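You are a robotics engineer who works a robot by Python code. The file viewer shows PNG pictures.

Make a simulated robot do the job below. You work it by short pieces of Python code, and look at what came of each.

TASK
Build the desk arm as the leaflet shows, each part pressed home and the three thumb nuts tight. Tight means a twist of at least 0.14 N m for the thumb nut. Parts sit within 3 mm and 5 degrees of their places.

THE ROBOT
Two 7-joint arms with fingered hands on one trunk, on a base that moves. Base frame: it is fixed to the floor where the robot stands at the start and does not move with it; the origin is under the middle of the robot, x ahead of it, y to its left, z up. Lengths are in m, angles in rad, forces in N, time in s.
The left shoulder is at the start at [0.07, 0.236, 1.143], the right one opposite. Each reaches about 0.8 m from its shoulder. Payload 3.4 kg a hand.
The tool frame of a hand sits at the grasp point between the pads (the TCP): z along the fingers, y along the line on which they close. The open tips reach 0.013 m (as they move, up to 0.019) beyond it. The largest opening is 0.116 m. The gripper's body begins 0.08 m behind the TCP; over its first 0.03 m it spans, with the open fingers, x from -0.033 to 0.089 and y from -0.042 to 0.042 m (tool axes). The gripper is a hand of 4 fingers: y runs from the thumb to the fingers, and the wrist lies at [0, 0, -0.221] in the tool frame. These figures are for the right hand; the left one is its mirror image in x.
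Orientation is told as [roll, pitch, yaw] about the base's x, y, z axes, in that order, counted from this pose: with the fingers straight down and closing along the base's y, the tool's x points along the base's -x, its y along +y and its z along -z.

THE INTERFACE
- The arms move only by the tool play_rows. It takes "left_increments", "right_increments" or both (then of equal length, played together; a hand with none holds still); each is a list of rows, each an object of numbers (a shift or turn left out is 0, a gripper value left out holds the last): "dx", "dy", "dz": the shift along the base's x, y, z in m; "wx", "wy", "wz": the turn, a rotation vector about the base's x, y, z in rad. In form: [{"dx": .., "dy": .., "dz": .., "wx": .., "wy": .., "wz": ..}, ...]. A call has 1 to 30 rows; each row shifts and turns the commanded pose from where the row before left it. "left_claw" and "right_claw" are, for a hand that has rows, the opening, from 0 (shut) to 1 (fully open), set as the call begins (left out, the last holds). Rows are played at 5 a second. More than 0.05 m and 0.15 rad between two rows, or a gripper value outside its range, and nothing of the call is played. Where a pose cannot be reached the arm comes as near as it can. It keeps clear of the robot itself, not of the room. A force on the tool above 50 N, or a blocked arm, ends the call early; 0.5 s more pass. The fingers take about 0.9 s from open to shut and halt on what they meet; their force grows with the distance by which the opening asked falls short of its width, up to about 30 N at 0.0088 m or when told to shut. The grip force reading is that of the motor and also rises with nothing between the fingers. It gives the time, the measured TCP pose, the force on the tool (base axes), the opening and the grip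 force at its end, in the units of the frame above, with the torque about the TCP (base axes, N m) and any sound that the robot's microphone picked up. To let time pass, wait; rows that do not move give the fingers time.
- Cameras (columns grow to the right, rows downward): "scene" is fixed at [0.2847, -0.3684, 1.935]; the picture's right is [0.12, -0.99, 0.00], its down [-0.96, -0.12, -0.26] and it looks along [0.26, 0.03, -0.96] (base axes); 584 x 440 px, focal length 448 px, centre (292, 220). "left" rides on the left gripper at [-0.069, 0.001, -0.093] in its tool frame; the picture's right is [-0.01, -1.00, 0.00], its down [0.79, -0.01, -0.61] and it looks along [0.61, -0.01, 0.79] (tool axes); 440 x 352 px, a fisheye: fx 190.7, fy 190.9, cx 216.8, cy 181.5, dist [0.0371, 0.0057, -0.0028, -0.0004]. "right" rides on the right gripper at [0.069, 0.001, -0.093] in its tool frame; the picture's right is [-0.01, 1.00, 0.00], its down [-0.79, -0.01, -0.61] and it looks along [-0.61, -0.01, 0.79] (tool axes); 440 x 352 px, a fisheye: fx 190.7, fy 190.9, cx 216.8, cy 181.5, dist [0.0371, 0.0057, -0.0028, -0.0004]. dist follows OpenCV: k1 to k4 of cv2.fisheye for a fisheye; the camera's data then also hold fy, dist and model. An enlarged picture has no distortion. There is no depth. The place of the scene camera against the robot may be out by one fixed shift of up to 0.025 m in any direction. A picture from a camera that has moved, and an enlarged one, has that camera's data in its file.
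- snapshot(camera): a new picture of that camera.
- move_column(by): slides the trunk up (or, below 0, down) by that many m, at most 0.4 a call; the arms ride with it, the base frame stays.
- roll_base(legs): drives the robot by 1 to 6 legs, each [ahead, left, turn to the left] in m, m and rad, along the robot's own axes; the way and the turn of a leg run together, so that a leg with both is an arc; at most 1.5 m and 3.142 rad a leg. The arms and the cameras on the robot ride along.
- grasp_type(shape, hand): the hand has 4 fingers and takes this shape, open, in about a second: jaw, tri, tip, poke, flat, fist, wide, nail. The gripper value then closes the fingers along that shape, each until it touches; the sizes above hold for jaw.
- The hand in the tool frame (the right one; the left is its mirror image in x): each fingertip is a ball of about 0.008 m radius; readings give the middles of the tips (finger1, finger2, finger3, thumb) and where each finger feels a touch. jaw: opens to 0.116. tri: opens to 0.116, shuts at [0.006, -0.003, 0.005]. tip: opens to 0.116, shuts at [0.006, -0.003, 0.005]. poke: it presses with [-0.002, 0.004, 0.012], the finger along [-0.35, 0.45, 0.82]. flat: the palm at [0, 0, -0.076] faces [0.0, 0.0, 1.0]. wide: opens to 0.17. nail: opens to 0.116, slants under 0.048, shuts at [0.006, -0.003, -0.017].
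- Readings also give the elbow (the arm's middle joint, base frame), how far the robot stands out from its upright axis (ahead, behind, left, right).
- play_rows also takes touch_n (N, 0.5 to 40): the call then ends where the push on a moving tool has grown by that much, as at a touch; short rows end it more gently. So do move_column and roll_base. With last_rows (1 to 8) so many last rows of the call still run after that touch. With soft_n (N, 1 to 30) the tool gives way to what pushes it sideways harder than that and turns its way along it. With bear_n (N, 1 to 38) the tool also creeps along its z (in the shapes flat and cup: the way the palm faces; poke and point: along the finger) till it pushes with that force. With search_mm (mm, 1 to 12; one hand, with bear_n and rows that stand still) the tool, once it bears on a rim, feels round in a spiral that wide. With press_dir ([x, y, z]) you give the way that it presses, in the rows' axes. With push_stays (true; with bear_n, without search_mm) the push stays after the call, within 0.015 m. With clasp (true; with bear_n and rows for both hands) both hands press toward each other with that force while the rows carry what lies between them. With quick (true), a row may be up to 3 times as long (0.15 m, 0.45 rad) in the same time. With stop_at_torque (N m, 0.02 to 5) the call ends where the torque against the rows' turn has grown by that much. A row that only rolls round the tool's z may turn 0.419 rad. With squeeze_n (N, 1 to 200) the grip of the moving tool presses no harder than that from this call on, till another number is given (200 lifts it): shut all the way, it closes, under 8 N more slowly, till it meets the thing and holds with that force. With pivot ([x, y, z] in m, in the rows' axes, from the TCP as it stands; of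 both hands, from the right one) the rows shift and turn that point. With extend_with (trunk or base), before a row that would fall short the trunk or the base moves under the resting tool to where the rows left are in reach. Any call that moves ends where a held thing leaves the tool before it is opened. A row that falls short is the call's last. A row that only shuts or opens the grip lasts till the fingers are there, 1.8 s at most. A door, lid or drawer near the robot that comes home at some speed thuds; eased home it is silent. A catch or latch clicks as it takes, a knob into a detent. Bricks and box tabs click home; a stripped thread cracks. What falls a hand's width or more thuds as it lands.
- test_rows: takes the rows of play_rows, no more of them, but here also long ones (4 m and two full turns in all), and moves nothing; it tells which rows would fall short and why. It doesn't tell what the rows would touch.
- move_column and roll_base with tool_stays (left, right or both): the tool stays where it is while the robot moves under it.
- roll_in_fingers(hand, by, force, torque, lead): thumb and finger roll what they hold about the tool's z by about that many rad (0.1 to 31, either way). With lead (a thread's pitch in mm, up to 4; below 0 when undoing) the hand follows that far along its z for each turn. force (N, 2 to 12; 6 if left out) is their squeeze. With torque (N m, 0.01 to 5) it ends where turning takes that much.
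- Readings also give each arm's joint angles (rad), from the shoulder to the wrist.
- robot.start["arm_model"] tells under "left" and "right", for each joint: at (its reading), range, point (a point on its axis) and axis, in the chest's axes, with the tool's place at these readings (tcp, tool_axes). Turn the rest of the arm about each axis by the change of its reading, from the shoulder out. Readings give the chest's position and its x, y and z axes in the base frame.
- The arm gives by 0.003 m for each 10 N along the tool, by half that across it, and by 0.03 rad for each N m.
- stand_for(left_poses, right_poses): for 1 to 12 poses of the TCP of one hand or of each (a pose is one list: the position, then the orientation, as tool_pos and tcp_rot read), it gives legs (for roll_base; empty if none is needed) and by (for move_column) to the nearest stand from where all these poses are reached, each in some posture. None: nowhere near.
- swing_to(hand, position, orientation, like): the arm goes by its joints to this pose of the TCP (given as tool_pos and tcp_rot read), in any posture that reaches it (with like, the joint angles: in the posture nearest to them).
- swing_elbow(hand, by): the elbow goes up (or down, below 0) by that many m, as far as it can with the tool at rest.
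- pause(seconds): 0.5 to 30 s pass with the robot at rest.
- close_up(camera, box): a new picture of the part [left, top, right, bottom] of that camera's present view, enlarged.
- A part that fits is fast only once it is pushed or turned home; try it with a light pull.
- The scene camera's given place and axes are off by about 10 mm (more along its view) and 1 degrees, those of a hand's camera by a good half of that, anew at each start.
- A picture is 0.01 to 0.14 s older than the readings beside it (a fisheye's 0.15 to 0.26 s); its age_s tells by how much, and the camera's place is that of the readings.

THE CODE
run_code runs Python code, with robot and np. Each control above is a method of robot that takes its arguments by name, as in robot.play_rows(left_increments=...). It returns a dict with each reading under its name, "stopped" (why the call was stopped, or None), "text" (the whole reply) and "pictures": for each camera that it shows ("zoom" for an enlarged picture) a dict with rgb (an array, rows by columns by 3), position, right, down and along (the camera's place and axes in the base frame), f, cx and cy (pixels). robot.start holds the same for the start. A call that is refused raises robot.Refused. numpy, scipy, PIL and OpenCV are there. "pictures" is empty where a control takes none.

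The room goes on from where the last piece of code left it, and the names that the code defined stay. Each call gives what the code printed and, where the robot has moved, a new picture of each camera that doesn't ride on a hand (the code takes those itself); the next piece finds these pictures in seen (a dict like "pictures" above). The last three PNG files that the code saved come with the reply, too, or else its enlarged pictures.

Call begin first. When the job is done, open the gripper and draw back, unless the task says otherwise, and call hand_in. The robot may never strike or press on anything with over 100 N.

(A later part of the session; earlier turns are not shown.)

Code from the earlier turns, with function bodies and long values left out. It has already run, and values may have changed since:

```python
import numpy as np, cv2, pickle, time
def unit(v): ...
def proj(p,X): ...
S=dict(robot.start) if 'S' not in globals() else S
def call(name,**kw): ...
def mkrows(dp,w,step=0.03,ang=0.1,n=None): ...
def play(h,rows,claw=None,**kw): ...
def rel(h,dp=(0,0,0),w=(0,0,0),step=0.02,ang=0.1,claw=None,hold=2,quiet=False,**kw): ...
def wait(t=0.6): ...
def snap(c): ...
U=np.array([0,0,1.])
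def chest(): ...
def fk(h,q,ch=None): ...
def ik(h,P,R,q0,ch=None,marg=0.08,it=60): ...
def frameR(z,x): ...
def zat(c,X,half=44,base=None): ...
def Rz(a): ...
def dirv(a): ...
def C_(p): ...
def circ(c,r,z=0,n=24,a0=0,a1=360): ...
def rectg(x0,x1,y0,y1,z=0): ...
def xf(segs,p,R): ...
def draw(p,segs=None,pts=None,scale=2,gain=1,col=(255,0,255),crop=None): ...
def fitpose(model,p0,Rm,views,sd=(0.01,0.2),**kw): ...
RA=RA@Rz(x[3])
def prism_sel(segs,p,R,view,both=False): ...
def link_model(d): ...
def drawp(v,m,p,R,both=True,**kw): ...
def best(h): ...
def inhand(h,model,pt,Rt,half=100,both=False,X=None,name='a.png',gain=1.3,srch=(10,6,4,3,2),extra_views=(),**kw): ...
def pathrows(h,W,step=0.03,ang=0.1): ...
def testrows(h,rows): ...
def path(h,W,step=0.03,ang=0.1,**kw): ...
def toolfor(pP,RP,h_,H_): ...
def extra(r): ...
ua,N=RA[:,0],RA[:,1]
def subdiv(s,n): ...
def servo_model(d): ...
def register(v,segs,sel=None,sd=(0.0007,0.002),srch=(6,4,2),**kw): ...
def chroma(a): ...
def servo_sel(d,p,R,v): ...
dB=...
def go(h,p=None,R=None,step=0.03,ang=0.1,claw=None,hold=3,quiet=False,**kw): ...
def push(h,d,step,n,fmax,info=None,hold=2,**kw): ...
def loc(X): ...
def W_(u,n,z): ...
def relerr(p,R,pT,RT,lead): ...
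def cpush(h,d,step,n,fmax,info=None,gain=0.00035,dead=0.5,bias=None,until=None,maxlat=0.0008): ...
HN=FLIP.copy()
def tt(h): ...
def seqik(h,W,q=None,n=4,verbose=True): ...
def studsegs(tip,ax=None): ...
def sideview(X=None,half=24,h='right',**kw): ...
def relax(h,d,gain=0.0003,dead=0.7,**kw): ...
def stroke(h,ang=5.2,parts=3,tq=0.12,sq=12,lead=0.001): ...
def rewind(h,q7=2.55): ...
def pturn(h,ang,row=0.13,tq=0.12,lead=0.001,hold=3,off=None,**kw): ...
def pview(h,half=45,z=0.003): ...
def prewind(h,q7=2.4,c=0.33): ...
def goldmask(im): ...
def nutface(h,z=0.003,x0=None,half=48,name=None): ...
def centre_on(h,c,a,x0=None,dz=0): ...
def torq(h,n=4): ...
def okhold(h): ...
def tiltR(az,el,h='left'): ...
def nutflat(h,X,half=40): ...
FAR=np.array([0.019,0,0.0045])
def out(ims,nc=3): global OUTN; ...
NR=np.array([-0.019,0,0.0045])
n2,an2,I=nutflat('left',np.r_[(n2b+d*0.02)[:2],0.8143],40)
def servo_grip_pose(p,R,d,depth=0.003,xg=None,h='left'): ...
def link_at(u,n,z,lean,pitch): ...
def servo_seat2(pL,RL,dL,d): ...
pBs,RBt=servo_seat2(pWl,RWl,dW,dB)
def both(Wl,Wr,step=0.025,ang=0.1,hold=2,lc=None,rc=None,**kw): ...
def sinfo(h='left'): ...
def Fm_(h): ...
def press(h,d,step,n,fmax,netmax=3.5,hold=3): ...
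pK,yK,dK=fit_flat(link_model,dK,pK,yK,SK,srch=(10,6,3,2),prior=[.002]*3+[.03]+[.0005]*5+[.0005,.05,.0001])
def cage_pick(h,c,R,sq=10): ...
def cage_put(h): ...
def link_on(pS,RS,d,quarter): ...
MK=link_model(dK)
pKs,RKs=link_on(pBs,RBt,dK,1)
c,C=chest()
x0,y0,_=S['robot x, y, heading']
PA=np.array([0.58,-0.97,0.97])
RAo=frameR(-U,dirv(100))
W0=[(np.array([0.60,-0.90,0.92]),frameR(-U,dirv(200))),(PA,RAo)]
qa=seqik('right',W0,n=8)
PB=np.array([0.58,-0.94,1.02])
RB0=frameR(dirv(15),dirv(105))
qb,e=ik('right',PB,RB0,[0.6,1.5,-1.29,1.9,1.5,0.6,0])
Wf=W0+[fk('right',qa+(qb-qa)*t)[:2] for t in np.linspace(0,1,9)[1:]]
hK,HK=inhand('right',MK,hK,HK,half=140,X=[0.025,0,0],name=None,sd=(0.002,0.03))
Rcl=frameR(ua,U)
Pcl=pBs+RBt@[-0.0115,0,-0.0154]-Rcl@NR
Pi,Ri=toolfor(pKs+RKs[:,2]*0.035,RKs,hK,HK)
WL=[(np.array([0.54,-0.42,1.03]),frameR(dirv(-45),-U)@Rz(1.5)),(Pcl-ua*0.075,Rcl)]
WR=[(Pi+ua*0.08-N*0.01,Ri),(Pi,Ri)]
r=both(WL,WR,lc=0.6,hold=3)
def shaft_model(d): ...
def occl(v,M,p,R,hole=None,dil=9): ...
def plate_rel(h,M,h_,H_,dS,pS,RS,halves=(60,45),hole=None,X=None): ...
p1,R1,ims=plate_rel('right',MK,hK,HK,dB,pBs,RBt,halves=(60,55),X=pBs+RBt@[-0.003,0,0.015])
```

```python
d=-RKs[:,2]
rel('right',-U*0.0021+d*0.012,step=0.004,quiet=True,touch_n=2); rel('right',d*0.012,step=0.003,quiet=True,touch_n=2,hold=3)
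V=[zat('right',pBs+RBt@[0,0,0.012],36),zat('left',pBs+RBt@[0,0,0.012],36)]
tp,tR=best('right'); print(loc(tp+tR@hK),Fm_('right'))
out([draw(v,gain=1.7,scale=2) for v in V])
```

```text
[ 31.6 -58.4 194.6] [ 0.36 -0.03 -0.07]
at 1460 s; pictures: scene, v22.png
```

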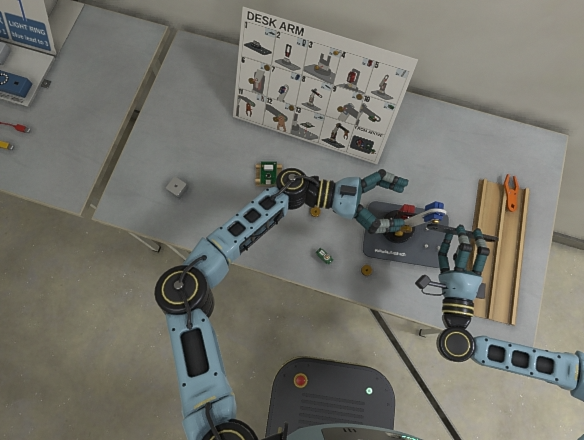

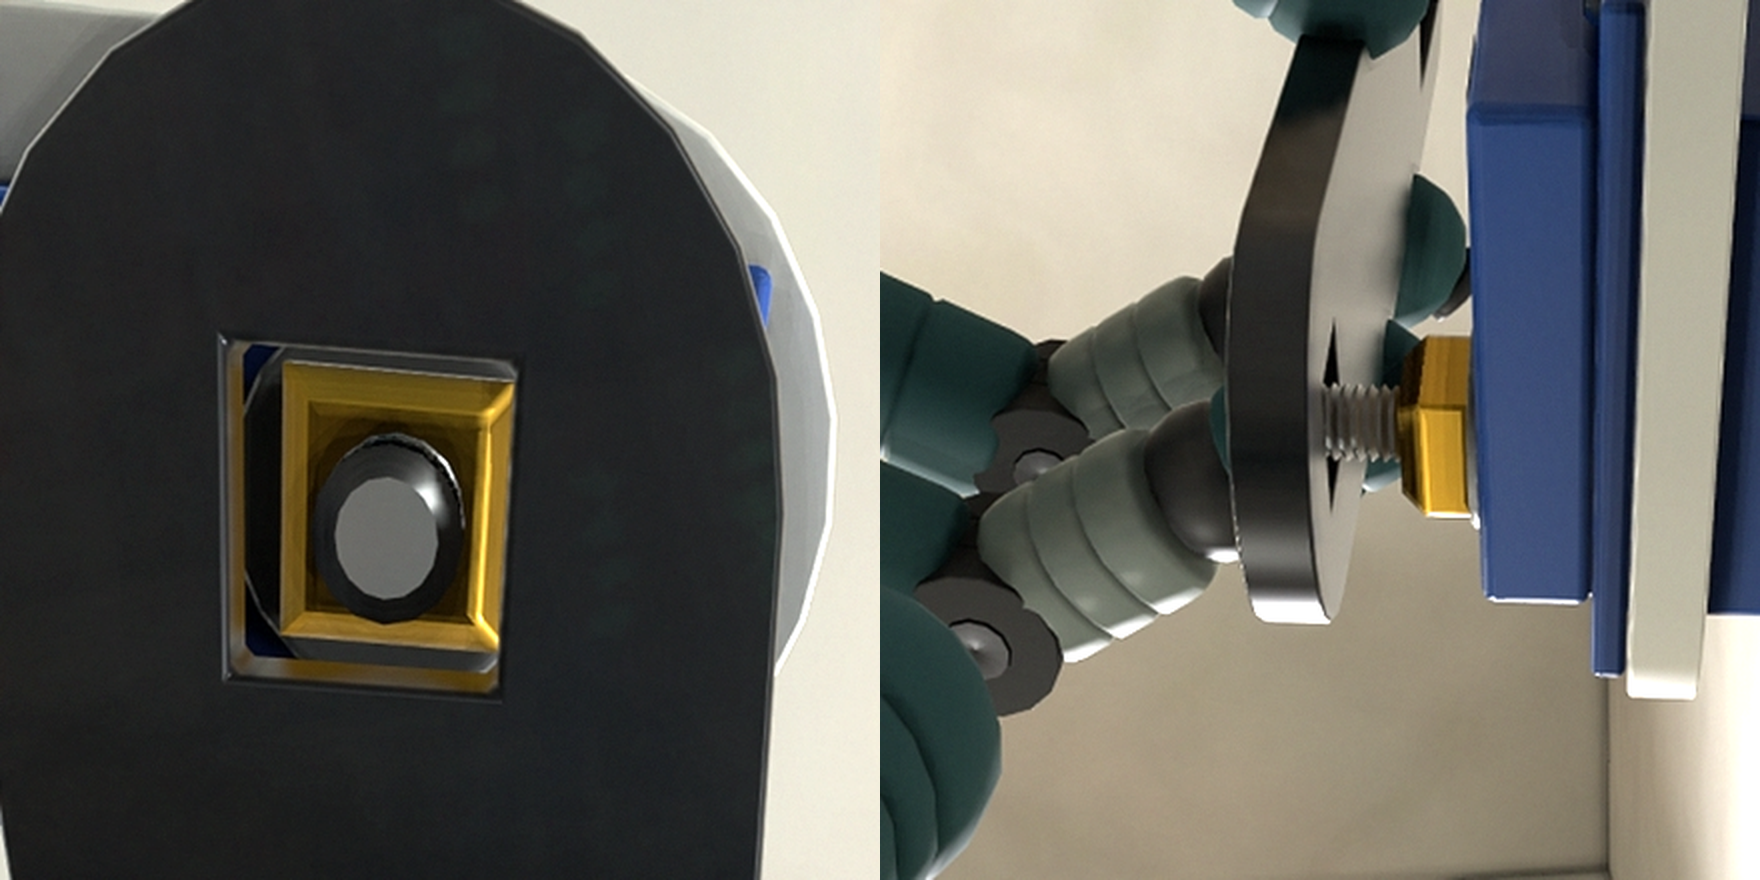

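```python
rel('right',U*0.0007+ua*0.0005+d*0.003,step=0.004,quiet=True,touch_n=2)
def kinfo(): 
    tp,tR=best('right'); return loc(tp+tR@hK)
r=cpush('right',N,0.002,11,1.3,info=kinfo)
V=[zat('right',pBs+RBt@[0,0,0.0],36),zat('left',pBs+RBt@[0,0,-0.003],36)]
out([draw(v,gain=1.7,scale=1.7) for v in V])
```

```text
0 [ 31.  -51.2 194.8] F [ 0.4  0.2 -0.2] M [-0.02  0.01  0.05]
   1 [ 31.7 -49.1 195.5] F [ 0.2 -0.1 -0.4] M [0.   0.   0.01]
   2 [ 30.7 -47.8 195.5] F [ 0.1 -0.1 -0.4] M [0.01 0.01 0.04]
   3 [ 30.6 -46.2 195.5] F [-0.   0.  -0.1] M [-0.01  0.02 -0.02]
   4 [ 31.5 -43.7 194.9] F [0.4 0.2 0.4] M [-0.02  0.08  0.04]
   5 [ 32.4 -41.4 195.4] F [ 0.1 -0.5  0.4] M [0.03 0.12 0.02]
   6 [ 30.7 -39.5 194.7] F [ 0.2 -0.6  1.1] M [-0.02  0.04  0.03]
   7 [ 30.7 -38.5 195.8] F [ 0.2 -0.5  0.7] M [0.01 0.1  0.03]
   8 [ 31.3 -37.2 195.8] F [ 0.4 -0.3  1.1] M [-0.    0.06  0.04]
   9 [ 31.9 -35.2 196.6] F [ 0.2 -0.7  0.4] M [-0.01  0.07  0.03]
   10 [ 30.9 -32.4 196.6] F [-0.7 -1.9  0.6] M [-0.02 -0.    0.11]
at 1473 s; pictures: scene, v23.png
```

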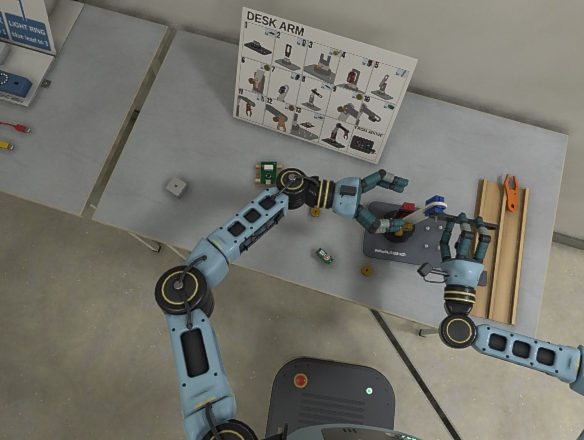

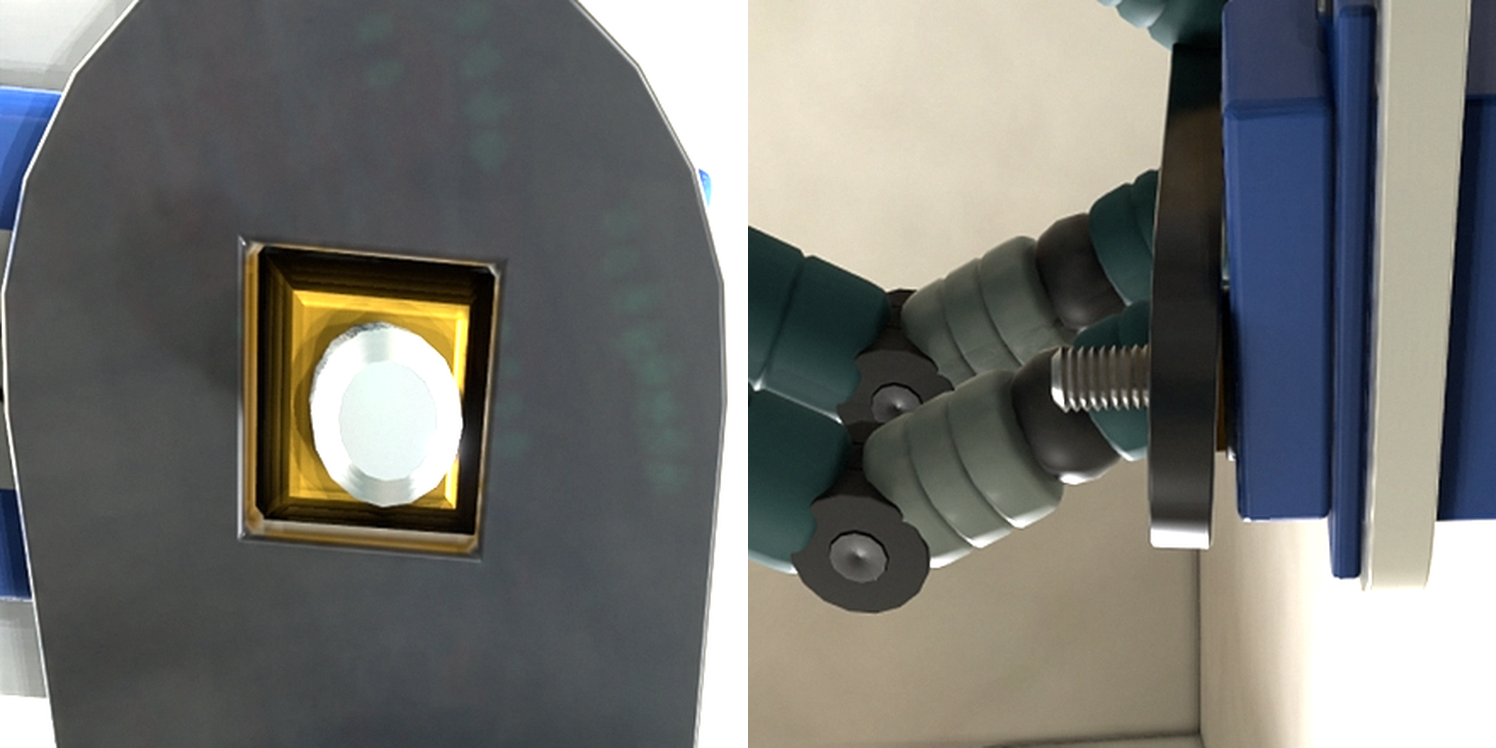

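```python
tp,tR=best('right')
play('right',mkrows(-N*0.005-U*0.0005,-ua*np.radians(1.4),n=4)+[{}]*3,pivot=[float(a) for a in tR@hK]); print(kinfo(),RA.T@Fm_('right'))
tp,tR=best('right'); pk=tp+tR@hK; ax=unit(RBt[:,0]-N*np.dot(RBt[:,0],N))
Ccl=pk-ax*0.0125+N*0.0218; Pcl=Ccl-Rcl@FAR; print(loc(Pcl))
path('left',[(Pcl-ua*0.07,Rcl),(Pcl-ua*0.025,Rcl)],0.012,0.1,claw=0.56); go('left',Pcl,Rcl,step=0.005,touch_n=2)
out([draw(zat('left',pk+N*0.02,100),gain=1.6,scale=1.7),draw(zat('right',pk,70),gain=1.6,scale=1.7)]); print(tt('left'))
```

```text
[ 31.8 -36.4 195.7] [-0.0097 -0.6711 -0.14  ]
[ 24.1 -14.6 164.6]
left p=[0.5808, -0.5937, 1.007] rpy=[-2.363, 1.565, -0.834] F=[0.6, 0.5, 0.3] M=[0.02, -0.02, -0.02] w=0.0651 g=0.0
   q [1.162, 0.407, -1.468, 1.042, -0.119, 0.958, -0.302] elbow [0.3418, -0.2091, 1.0888]
left at [0.5784, -0.6196, 1.0065] err [0.7 0.6 0.4] [0.2 0.1 0.4] F [0.14, 0.09, -0.01] w 0.0651
w=0.0651 g=0.1 F=[0.14, 0.09, -0.01] tips=[[-18.4, 39.9, 5.2], [19.4, 40.0, 4.9], [19.0, -39.5, 5.0], [-19.2, -41.7, 5.7]] touch=None
at 1478 s; pictures: scene, v24.png
```

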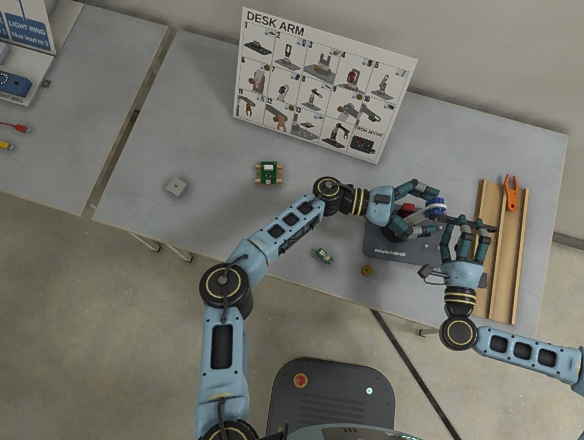

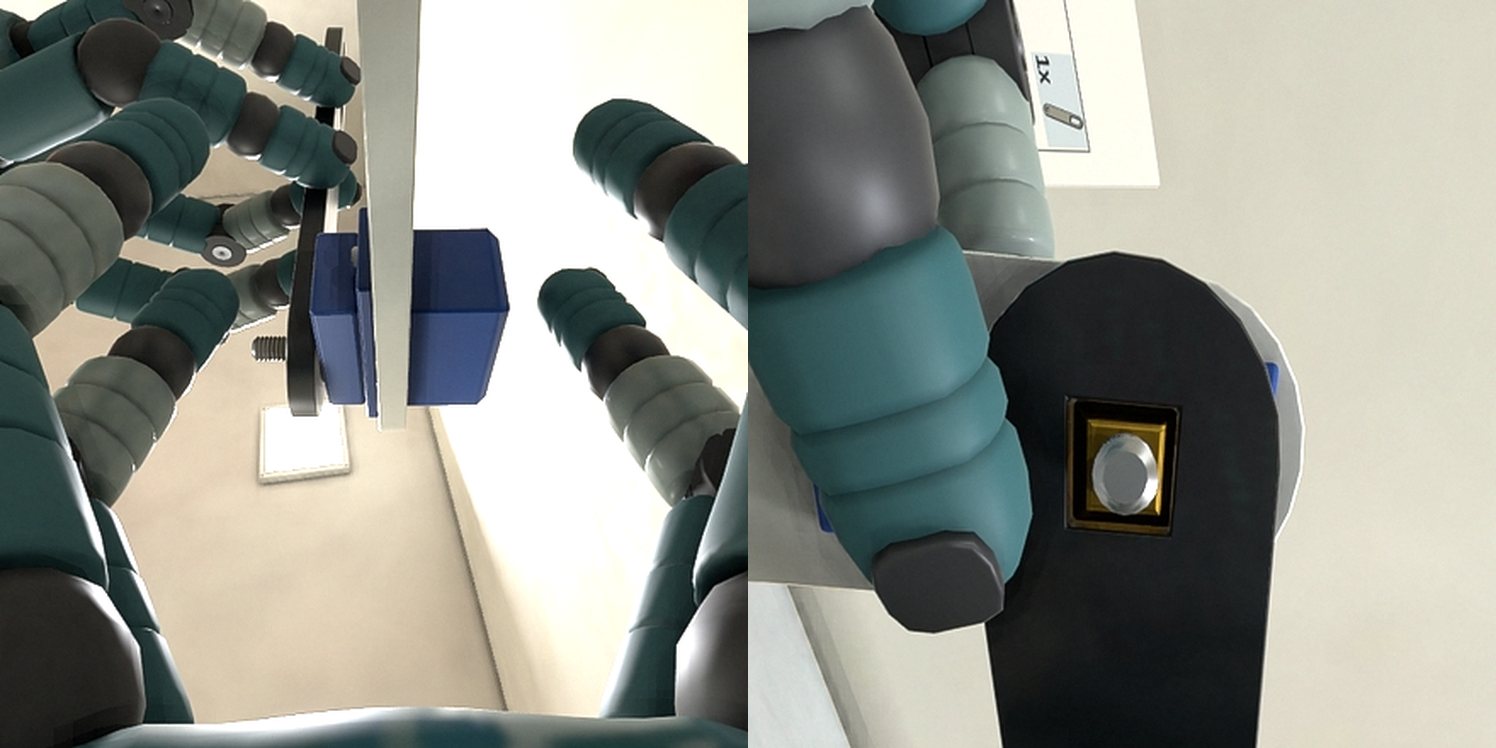

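```python
rel('left',U*0.0027-ua*0.001+N*0.0017,step=0.004,quiet=True)
def clamp(h,c,sq,n=4,mvv=None):
    o='right' if h=='left' else 'left'; rows=[{}]*n if mvv is None else mkrows(mvv,[0,0,0],n=1)+[{}]*(n-1)
    k={} if c is None else {h+'_claw':float(c)}
    r=call('play_rows',**{h+'_increments':rows,o+'_increments':[{}]*n},**k)
    print('  c',c,'w',S[h+'_gripper_width'],'g',S[h+'_grip_force'],'F',(RA.T@Fm_(h)).round(1),'other',(RA.T@Fm_(o)).round(1),'tips y',(np.array(S[h+'_fingertips'])[:,1]*1000).round(1),*extra(r)); return r
play('left',[{}]*3,0.46,squeeze_n=6)
r=clamp('left',0.40,None); r=clamp('left',0.36,None)
out([draw(zat('left',pk+N*0.02,80),gain=1.6,scale=1.7),draw(zat('right',pk,60),gain=1.6,scale=1.7)]); print(tt('left')); print(tt('right'))
```

```text
c 0.4 w 0.0471 g 0.1 F [ 0.1 -0.4  0.1] other [-0.2 -0.   0.1] tips y [ 31.   31.2 -30.4 -31.4]
  c 0.36 w 0.0412 g 0.1 F [-0.3 -0.3  0. ] other [ 0.1 -0.  -0. ] tips y [ 28.8  29.9 -28.9 -29.4]
w=0.0412 g=0.1 F=[-0.24, 0.32, 0.03] tips=[[-18.8, 28.8, 5.4], [18.4, 29.9, 5.4], [19.8, -28.9, 5.3], [-18.7, -29.4, 5.1]] touch=[None, [0.0195, 0.0226, 0.0046], None, None]
w=0.0275 g=25.0 F=[-0.04, -0.13, -0.05] tips=[[19.4, 20.0, 3.4], [-19.4, 20.1, 4.6], [-18.9, -20.0, 3.8], [18.0, -20.2, 3.8]] touch=[[0.0187, 0.015, 0.0045], [-0.0183, 0.0155, 0.0035], [-0.0188, -0.0152, 0.0035], [0.0176, -0.0155, 0.0045]]
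at 1483 s; pictures: scene, v25.png
```

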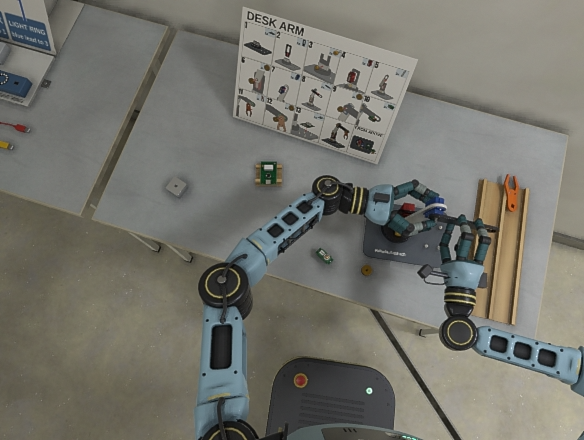

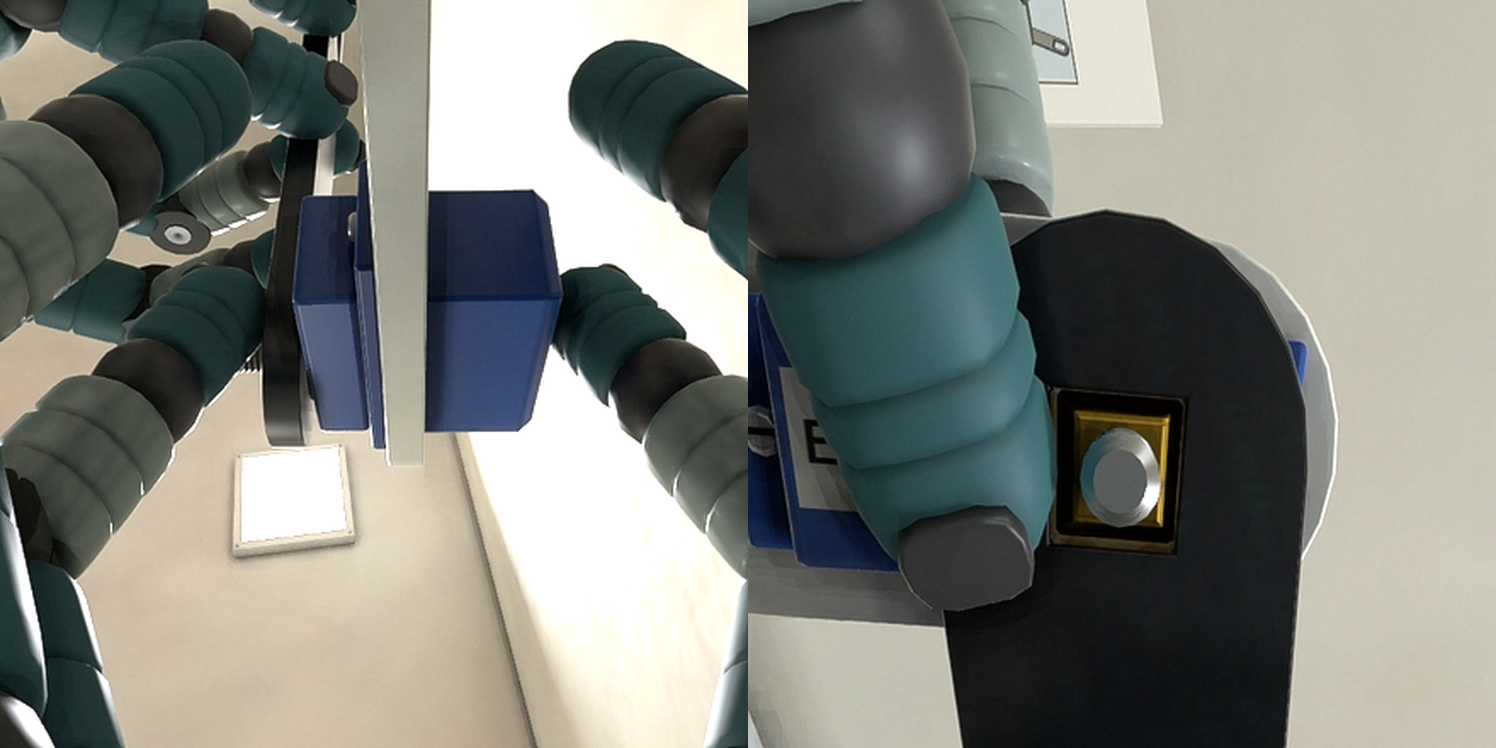

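```python
clamp('left',None,None,n=3,mvv=U*0.0008)
def clamp2(h,c,sq,n=4):
    o='right' if h=='left' else 'left'
    r=play(h,[{}]*n,c,squeeze_n=sq); r2=call('pause',seconds=0.5)
    print('  c',c,sq,'w',S[h+'_gripper_width'],'g',S[h+'_grip_force'],'F',(RA.T@Fm_(h)).round(1),'other',(RA.T@Fm_(o)).round(1),'tips y',(np.array(S[h+'_fingertips'])[:,1]*1000).round(1),*extra(r),*extra(r2)); return 'heard' in r['text']+r2['text']
for c,sq in((0.32,6),(0.28,9),(0.24,12),(0.20,16)):
    hd=clamp2('left',c,sq)
    if hd or np.linalg.norm(Fm_('right'))>4: break
out([draw(zat('left',pk+N*0.015,60),gain=1.6,scale=1.7),draw(zat('right',pk,60),gain=1.6,scale=1.7)]); print(tt('left'))
```

```text
c None w 0.0419 g 0.1 F [-0.  -0.2 -0.4] other [-0.2  0.4 -0.1] tips y [ 28.8  28.7 -29.2 -29.4]
  c 0.32 6 w 0.038 g 0.0 F [-1.5 -1.5  1.1] other [ 0.7  0.4 -0.6] tips y [ 27.2  29.1 -27.9 -26.6] heard: snap
w=0.038 g=0.0 F=[-1.45, 1.54, 1.08] tips=[[-18.5, 27.2, 4.8], [18.8, 29.1, 5.3], [18.8, -27.9, 5.4], [-19.6, -26.6, 4.1]] touch=[None, [0.0182, 0.0227, 0.0052], [0.0185, -0.0205, 0.0049], None]
at 1486 s; pictures: scene, v26.png
```

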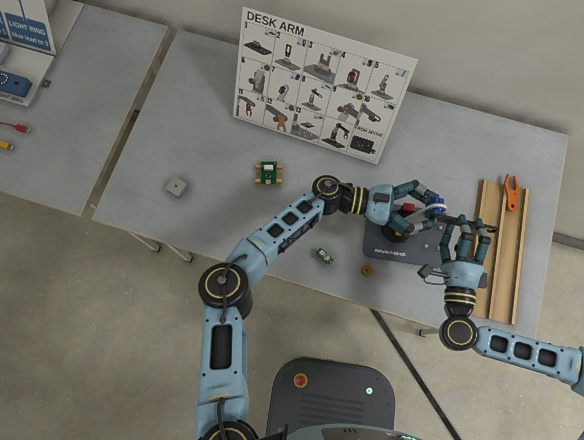

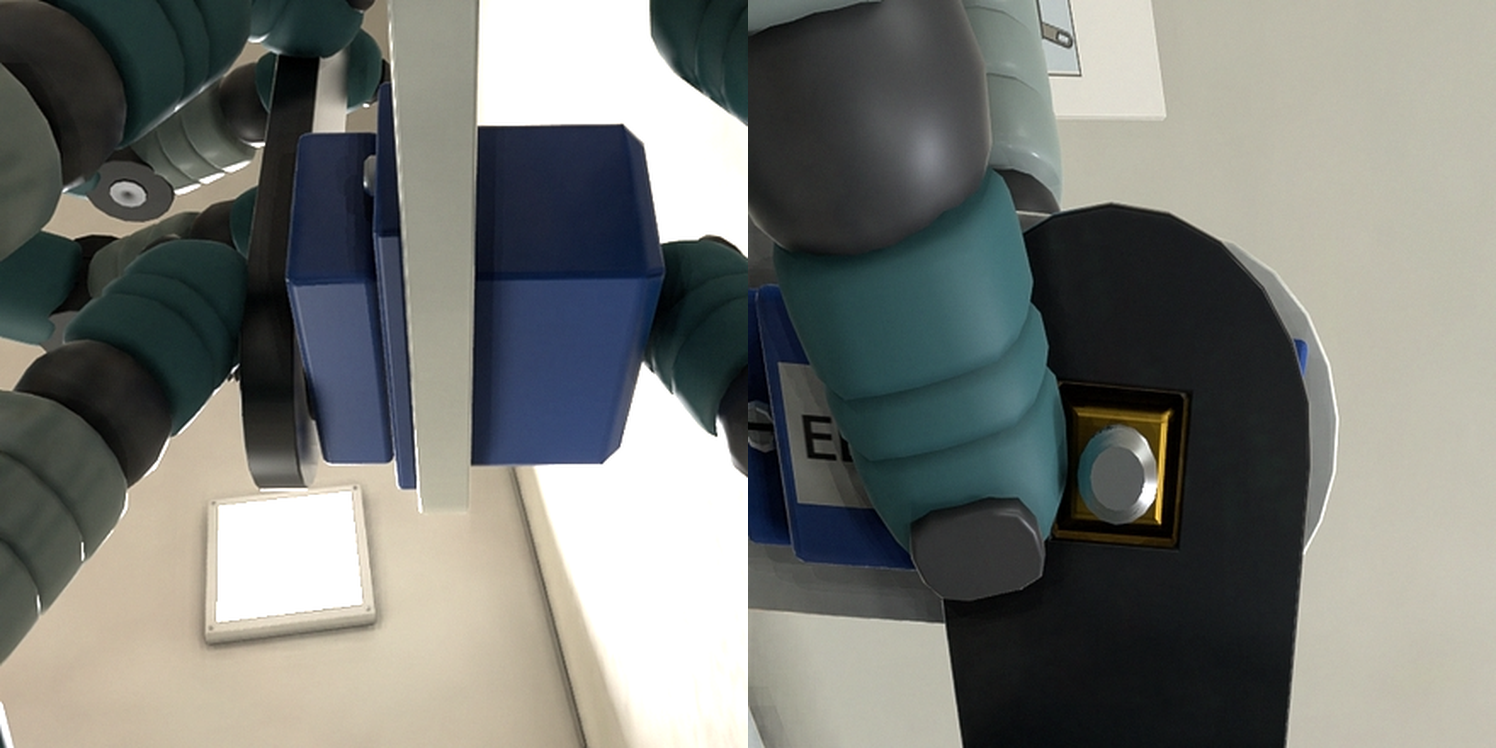

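```python
play('left',[{}]*4,0.56); rel('left',-ua*0.075,step=0.012,quiet=True)
r=push('right',-N,0.002,6,1.2,info=kinfo)
rel('right',N*0.0015,step=0.002,quiet=True)
play('right',[{}]*4,0.40,squeeze_n=25); rel('right',-N*0.04,step=0.01,quiet=True); wait(0.5)
v=zat('right',pKs+RKs@[0.05,0,0],130); v2=zat('left',pKs,45)
p1,R1=fitpose(MK,pKs,RKs,[v],sel=[prism_sel(MK,pKs,RKs,v)],srch=(10,6,4,3,2),sd=(0.003,0.03)); relerr(p1,R1,pKs,RKs,[0,0,0])
out([drawp(v,MK,p1,R1,gain=1.5,scale=1.7),draw(v2,gain=1.6,scale=1.7)])
```

```text
0 [ 30.9 -38.9 195.1] F [-0.1 -0.5 -1.2] M [0.0, 0.14, 0.06]
efit n=467/956 med|r|=0.29px inl=0.94
offset mm [ 0.12 -1.35 -1.28] turn deg [ 0.32  0.57 -0.25]
at 1494 s; pictures: scene, v27.png
```

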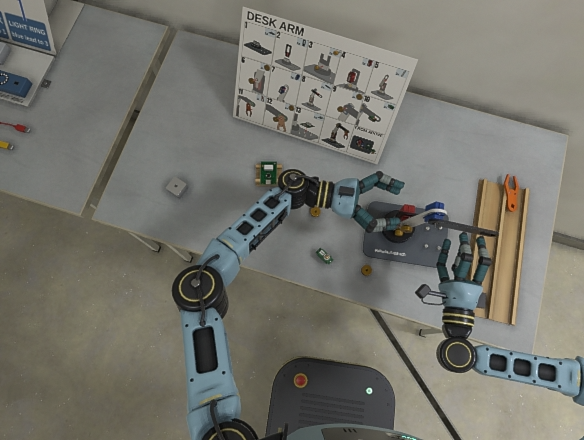

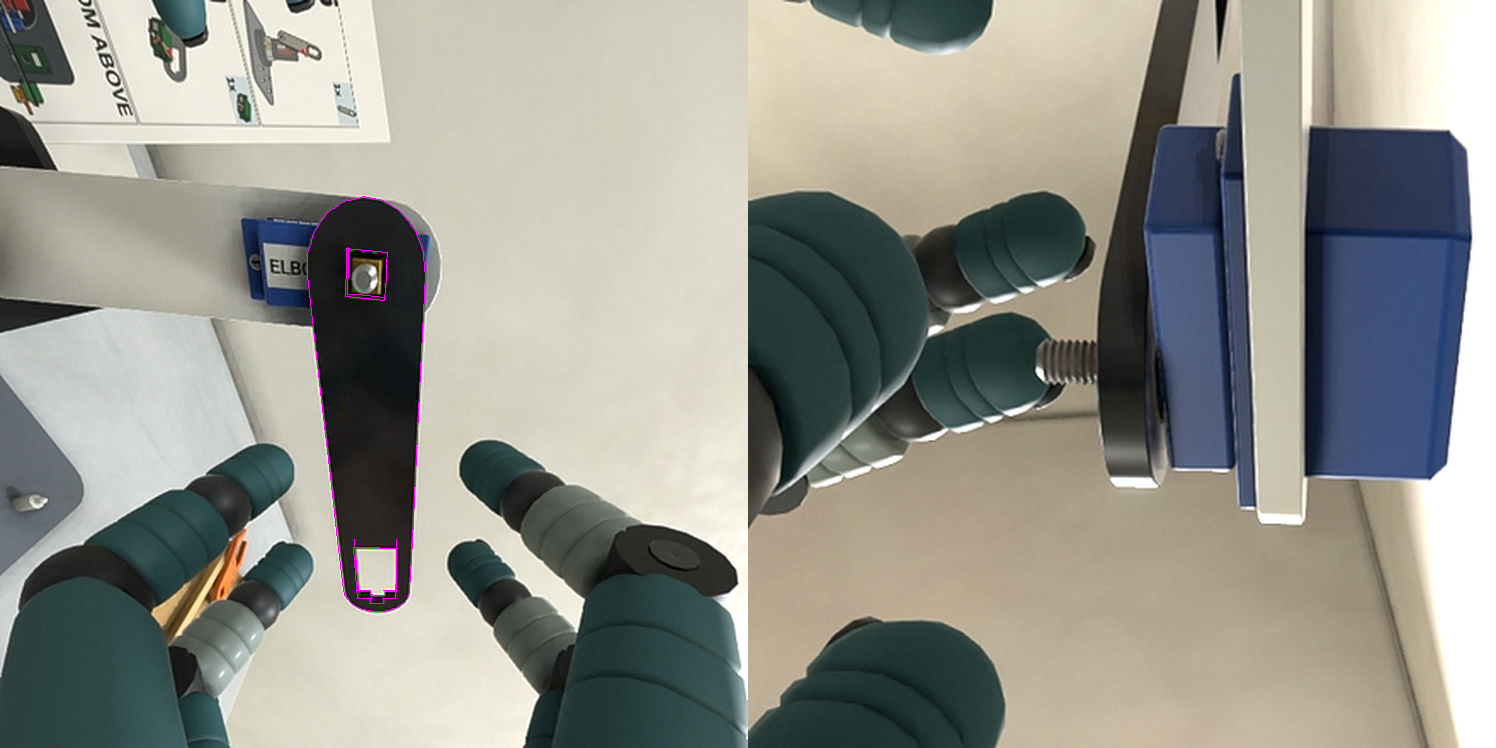

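```python
pKs,RKs=p1,R1; pBs=pKs-RKs[:,2]*0.0059
Ro=frameR(-ua,-N)
WR=[(W_(200,-95,195),frameR(dirv(10),dirv(100))),(W_(290,-70,205),frameR(dirv(45),dirv(135)))]
WL=[(np.array([0.56,-0.42,1.02]),frameR(dirv(-55),U)@Rz(-0.9)),(np.array([0.56,-0.34,1.0]),frameR(dirv(-40),U)@Rz(-2.0))]
seqik('left',WL,n=8); seqik('right',WR,n=8)
r=both(WL,WR,lc=0.25,rc=0.05,squeeze_n=200)
r=call('roll_base',legs=[[0.054,-0.058,0]]); print(S['robot x, y, heading'],extra(r))
OBS7=(W_(140,20,203),Ro); WR=[(W_(270,10,205),frameR(dirv(70),dirv(160))),(W_(230,22,203),Ro),OBS7]; seqik('right',WR,n=8)
Rg=frameR(-U,-dirv(-4.7)); qa=np.array(S['left_joint angles']); qb,e=ik('left',[0.60,-0.31,0.91],Rg,[1.7,0.8,-2.1,1.5,1.72,-1.16,2.1]); print(qa,qb,e)
WL=[fk('left',qa+(qb-qa)*t)[:2] for t in np.linspace(0,1,7)[1:]]+[(n2+[0,0,0.05],Rg)]; seqik('left',WL);
```

```text
[ 0.56 -0.42  1.02] z [ 0.55 -0.83  0.  ] q [ 0.86  1.15 -1.28  1.9   0.51  0.32 -0.02] e0.0000 wr [ 0.44 -0.24  1.02] el [ 0.21 -0.05  1.11]
[ 0.56 -0.34  1.  ] z [ 0.75 -0.66  0.  ] q [ 0.63  1.32 -1.16  1.99  1.17  0.37  0.41] e0.0000 wr [ 0.39 -0.19  1.  ] el [ 0.17 -0.03  1.12]
[ 0.491 -0.791  1.037] z [0.99 0.15 0.  ] q [ 1.04  1.58 -1.73  2.43  2.19  0.88 -0.99] e0.0045 wr [ 0.28 -0.83  1.03] el [ 0.1  -1.03  1.17]
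[ 0.512 -0.882  1.047] z [0.72 0.69 0.  ] q [ 0.98  1.66 -1.48  1.77  0.49  0.81  0.86] e0.0001 wr [ 0.35 -1.03  1.05] el [ 0.08 -1.03  1.19]
left [-256.3  -45.1  157. ] q [0.602, 1.323, -1.14, 1.981, 1.119, 0.377, 0.456] F [-0.06, -0.16, 0.15]
right [290.9 -70.8 204.3] q [1.026, 1.662, -1.518, 1.768, 0.487, 0.81, 0.86] F [-0.18, -0.16, -0.14]

[0.0725, -0.5794, -0.026] []
[ 0.593 -0.866  1.047] z [0.36 0.93 0.  ] q [ 1.12  1.29 -1.46  1.42  0.1   1.12  1.2 ] e0.0000 wr [ 0.51 -1.07  1.05] el [ 0.22 -1.07  1.15]
[ 0.606 -0.826  1.045] z [ 0.05  1.   -0.  ] q [ 1.22  0.95 -1.49  1.   -0.04  1.5   1.29] e0.0000 wr [ 0.6  -1.05  1.05] el [ 0.3  -1.03  1.13]
[ 0.608 -0.736  1.045] z [ 0.05  1.   -0.  ] q [ 1.22  0.91 -1.49  1.23 -0.04  1.23  1.29] e0.0000 wr [ 0.6  -0.96  1.05] el [ 0.31 -1.02  1.13]
[ 0.604  1.323 -1.14   1.981  1.117  0.377  0.456] [ 1.8011  0.8518 -2.0774  1.531   1.7428 -1.2505  2.1034] 3.883688280086896e-05
[ 0.634 -0.404  0.951] z [ 0.73 -0.64 -0.24] q [ 0.76  1.24 -1.25  1.91  1.17  0.09  0.77] e0.0001 wr [ 0.47 -0.26  1.  ] el [ 0.24 -0.1   1.11]
[ 0.642 -0.41   0.91 ] z [ 0.65 -0.6  -0.47] q [ 0.79  1.14 -1.2   1.83  1.35 -0.24  0.91] e0.0000 wr [ 0.5  -0.28  1.01] el [ 0.26 -0.11  1.1 ]
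[ 0.639 -0.406  0.88 ] z [ 0.51 -0.52 -0.69] q [ 0.86  1.06 -1.18  1.76  1.34 -0.59  1.22] e0.0000 wr [ 0.53 -0.29  1.03] el [ 0.28 -0.12  1.1 ]
[ 0.629 -0.388  0.868] z [ 0.34 -0.39 -0.85] q [ 0.96  0.99 -1.2   1.68  1.34 -0.92  1.52] e0.0000 wr [ 0.55 -0.3   1.06] el [ 0.3  -0.13  1.1 ]
[ 0.616 -0.355  0.876] z [ 0.17 -0.21 -0.96] q [ 1.08  0.93 -1.22  1.61  1.34 -1.26  1.8 ] e0.0000 wr [ 0.58 -0.31  1.09] el [ 0.32 -0.15  1.11]
[ 0.6  -0.31  0.91] z [-0. -0. -1.] q [ 1.21  0.89 -1.25  1.53  1.34 -1.6   2.09] e0.0000 wr [ 0.6  -0.31  1.13] el [ 0.34 -0.15  1.13]
[ 0.614 -0.382  0.864] z [-0. -0. -1.] q [ 1.17  0.67 -1.31  1.4   1.26 -1.53  2.19] e0.0000 wr [ 0.61 -0.38  1.09] el [ 0.37 -0.2   1.11]
at 1502 s; pictures: scene
```

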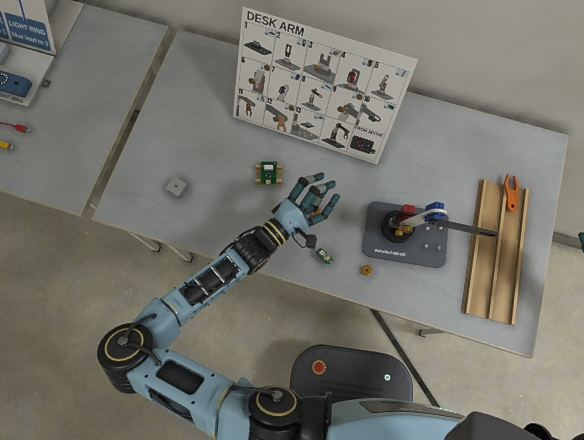

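```python
r=both(WL,WR,step=0.025,ang=0.1,hold=3)
n2,an2,I=nutflat('left',n2,40)
Rg=frameR(-U,-dirv(an2+1.33))
stud=pKs+RKs[:,2]*0.009; ims=[I,draw(zat('right',stud,26),gain=1.6,scale=1.4)]
ims.append(cage_pick('left',n2,Rg)); out(ims)
```

```text
left [-214.6   10.    22.7] q [1.185, 0.688, -1.326, 1.428, 1.274, -1.518, 2.203] F [0.36, 0.05, -0.22]
right [141.   20.6 203.5] q [1.211, 0.925, -1.48, 1.26, -0.049, 1.218, 1.3] F [-0.02, -0.13, 0.36]

nut [ 0.6138 -0.3815  0.8143] flats at -6.0
fine err mm [ 0.65 -0.71 -0.66] deg [-0.21  0.08 -0.22] F [0.31, -0.2, 0.28]
w=0.0 g=10.1 F=[-0.07, 0.01, 0.28] tips=[[-18.7, 3.4, 3.8], [19.7, 3.1, 2.5], [19.3, -4.0, 3.2], [-19.4, -2.4, 2.9]] touch=None
w=0.0 g=7.7 F=[0.21, 0.09, 0.08] tips=[[-19.1, 4.1, 3.2], [19.7, 3.1, 2.5], [19.6, -3.1, 4.3], [-18.8, -1.9, 2.9]] touch=[None, [0.0126, 0.0007, 0.0028], [0.0128, -0.0012, 0.0043], None] []
at 1521 s; pictures: scene, v28.png
```

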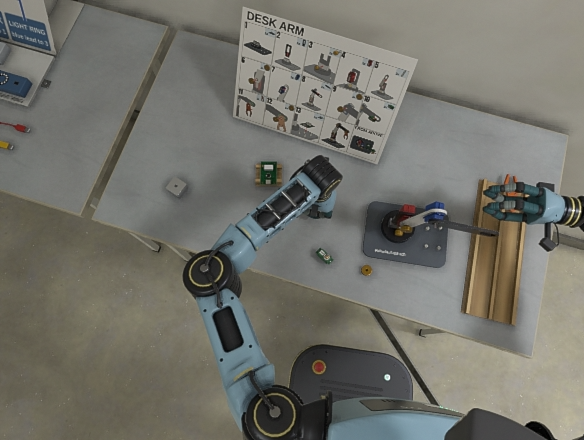

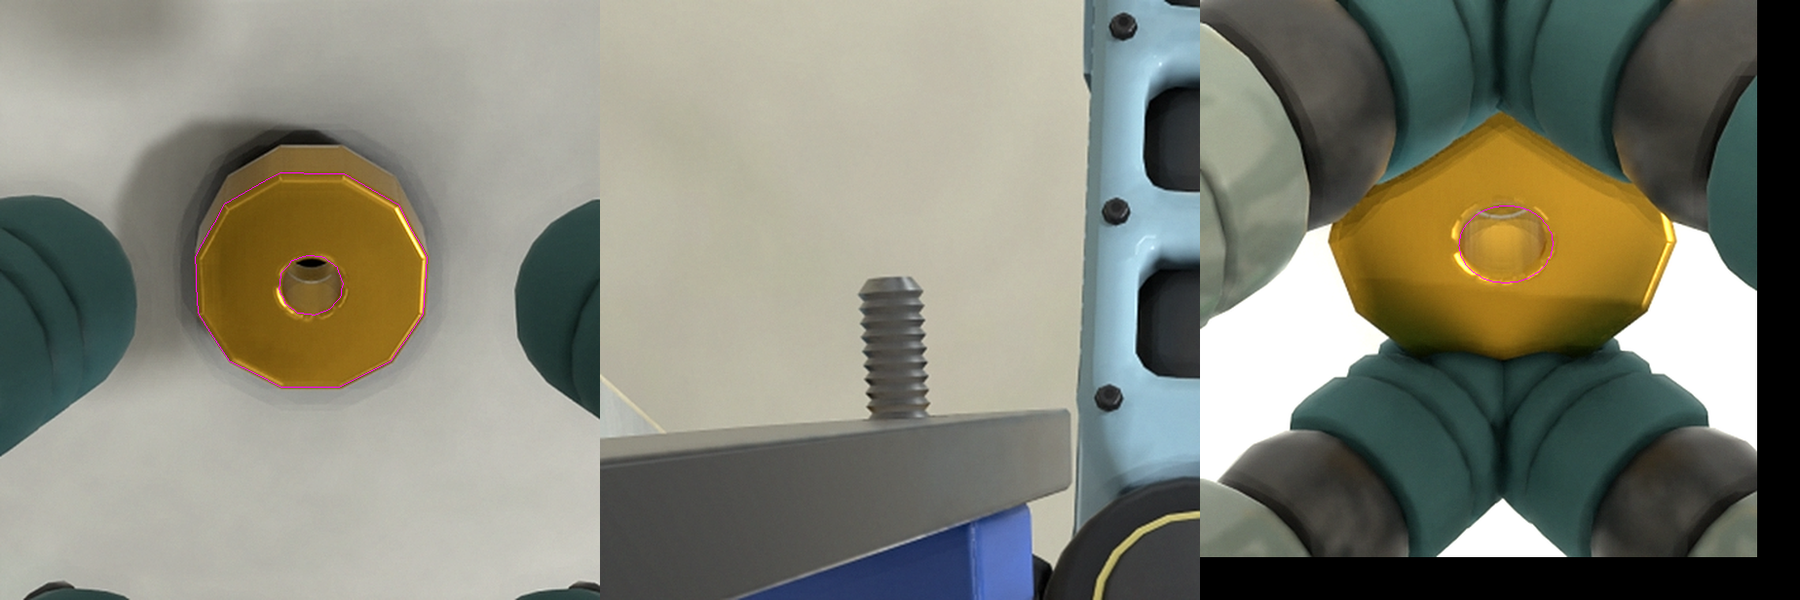

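```python
def flipup_left(PA,PB,Rg,roll=-125):
    qa=seqik('left',[(PA,Rg)],verbose=False,n=8); RB0=frameR(dirv(-5),-U)@Rz(np.radians(roll))
    qb,e=ik('left',PB,RB0,[0.45,0.9,-1.19,1.9,1.9,0.9,0.4-np.radians(roll)]); assert e<1e-3
    return [(PA,Rg)]+[fk('left',qa+(qb-qa)*t)[:2] for t in np.linspace(0,1,11)[1:]]
Wf=flipup_left(np.array([0.60,-0.26,0.915]),np.array([0.61,-0.35,0.95]),Rg)
print(np.array([p for p,R in Wf]).min(0))
Rn=frameR(N,-U)@Rz(np.radians(-165)); Pn=stud-N*(0.0155+0.020)
Wn=[(np.array([0.51,-0.45,1.02]),frameR(N,-U)@Rz(np.radians(-145))),(Pn-ua*0.06-N*0.005,Rn),(Pn,Rn)]
q=seqik('left',Wf,verbose=False); seqik('left',Wf+Wn)
r=path('left',Wf,0.018,0.07)
if not r['stopped']: r=path('left',Wn,0.018,0.08); wait(0.5)
def nutpair(h='left',o='right',hr=36,hl=60,hz=0.002,Ml=None):
    tp,tR=best(h); v=zat(o,(stud+tp+tR@[0,0,0.012])/2,hr); vl=zat(h,tp+tR@[0,0,0.015],hl); q=C_(vl); tp,tR=q['tp'],q['tR']
    sg=np.concatenate([xf(np.concatenate([circ((0,0),0.0068,-0.0135),circ((0,0),.0036,0,12)]),tp+tR@[0,0,hz],tR@HN),studsegs(stud)[:12]])
    print(loc(tp),loc(stud),tt(h))
    return [draw(v,sg,gain=1.6,scale=1.8),draw(vl,np.concatenate([sg,Ml]) if Ml is not None else sg,gain=1.6,scale=1.8)]
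MLK=np.concatenate([xf(MK[:len(MK)//2],pKs,RKs),xf(servo_model(dB)[servo_sel(dB,pBs,RBt,snap('left'))],pBs,RBt)])
out(nutpair(Ml=MLK))
```

```text
[ 0.6    -0.4575  0.8825]
[ 0.6   -0.26   0.915] z [-0. -0. -1.] q [ 1.21  0.99 -1.23  1.51  1.37 -1.59  1.98] e0.0000 wr [ 0.6  -0.26  1.14] el [ 0.32 -0.14  1.14]
[ 0.611 -0.311  0.892] z [ 0.11 -0.2  -0.97] q [ 1.1   1.   -1.19  1.57  1.43 -1.35  2.04] e0.0000 wr [ 0.59 -0.27  1.11] el [ 0.31 -0.13  1.12]
[ 0.617 -0.36   0.882] z [ 0.21 -0.38 -0.9 ] q [ 0.99  1.01 -1.14  1.63  1.5  -1.11  2.11] e0.0000 wr [ 0.57 -0.27  1.08] el [ 0.3  -0.13  1.11]
[ 0.622 -0.402  0.884] z [ 0.31 -0.54 -0.78] q [ 0.88  1.02 -1.1   1.68  1.56 -0.87  2.17] e0.0000 wr [ 0.55 -0.28  1.06] el [ 0.29 -0.13  1.1 ]
[ 0.625 -0.434  0.895] z [ 0.42 -0.66 -0.63] q [ 0.78  1.03 -1.06  1.74  1.62 -0.63  2.24] e0.0000 wr [ 0.53 -0.29  1.03] el [ 0.28 -0.13  1.08]
[ 0.628 -0.453  0.911] z [ 0.53 -0.71 -0.46] q [ 0.67  1.04 -1.02  1.8   1.68 -0.39  2.32] e0.0000 wr [ 0.51 -0.3   1.01] el [ 0.27 -0.12  1.08]
[ 0.631 -0.457  0.929] z [ 0.64 -0.7  -0.31] q [ 0.58  1.06 -1.01  1.86  1.68 -0.14  2.46] e0.0001 wr [ 0.49 -0.3   1.  ] el [ 0.25 -0.12  1.07]
[ 0.633 -0.448  0.943] z [ 0.76 -0.63 -0.17] q [ 0.71  1.12 -1.25  1.92  1.87  0.2   2.49] e0.0000 wr [ 0.46 -0.31  0.98] el [ 0.26 -0.11  1.09]
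[ 0.632 -0.425  0.953] z [ 0.86 -0.5  -0.07] q [ 0.62  1.14 -1.24  1.98  1.98  0.45  2.53] e0.0000 wr [ 0.44 -0.31  0.97] el [ 0.25 -0.11  1.08]
[ 0.625 -0.391  0.955] z [ 0.95 -0.32 -0.01] q [ 0.53  1.16 -1.22  2.04  2.06  0.7   2.58] e0.0000 wr [ 0.42 -0.32  0.96] el [ 0.23 -0.11  1.08]
[ 0.61 -0.35  0.95] z [ 0.99 -0.11  0.  ] q [ 0.45  1.17 -1.2   2.09  2.14  0.94  2.64] e0.0000 wr [ 0.39 -0.33  0.95] el [ 0.22 -0.1   1.08]
[ 0.51 -0.45  1.02] z [ 1.   -0.05  0.  ] q [ 0.38  0.9  -1.29  2.43  2.15  1.39  2.49] e0.0142 wr [ 0.3  -0.45  1.01] el [ 0.23 -0.15  1.02]
[ 0.502 -0.564  1.037] z [ 1.   -0.05  0.  ] q [ 0.41  0.42 -1.34  2.3   2.12  1.51  2.52] e0.0000 wr [ 0.28 -0.55  1.04] el [ 0.26 -0.26  0.95]
[ 0.504 -0.624  1.037] z [ 1.   -0.05  0.  ] q [ 0.44  0.19 -1.37  2.11  2.09  1.54  2.49] e0.0000 wr [ 0.28 -0.61  1.04] el [ 0.27 -0.32  0.94]
left p=[0.6092, -0.3481, 0.9503] rpy=[-1.564, 0.608, 1.461] F=[-0.6, -0.1, -0.2] M=[-0.04, 0.02, -0.04] w=0.0 g=7.1
   q [0.29, 1.154, -1.025, 2.098, 2.124, 0.89, 2.608] elbow [0.2055, -0.1054, 1.0692]
left p=[0.5057, -0.6237, 1.0347] rpy=[-1.589, 1.313, 1.515] F=[0.0, 0.3, -0.2] M=[-0.01, 0.02, 0.01] w=0.0 g=7.4
   q [0.284, 0.155, -1.271, 2.101, 1.988, 1.417, 2.435] elbow [0.2342, -0.3316, 0.9293]
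[ 32.9 -88.1 192.5] [ 32.3 -53.5 194.8] w=0.0 g=7.2 F=[-0.09, -0.1, -0.31] tips=[[-19.1, 2.6, 5.1], [20.0, 4.2, 3.8], [19.1, -1.5, 4.6], [-19.4, -3.8, 4.0]] touch=[[-0.0125, 0.0005, 0.0042], [0.0131, 0.0013, 0.0042], [0.0131, 0.0007, 0.0043], [-0.0133, -0.0009, 0.004]]
at 1538 s; pictures: scene, v29.png
```

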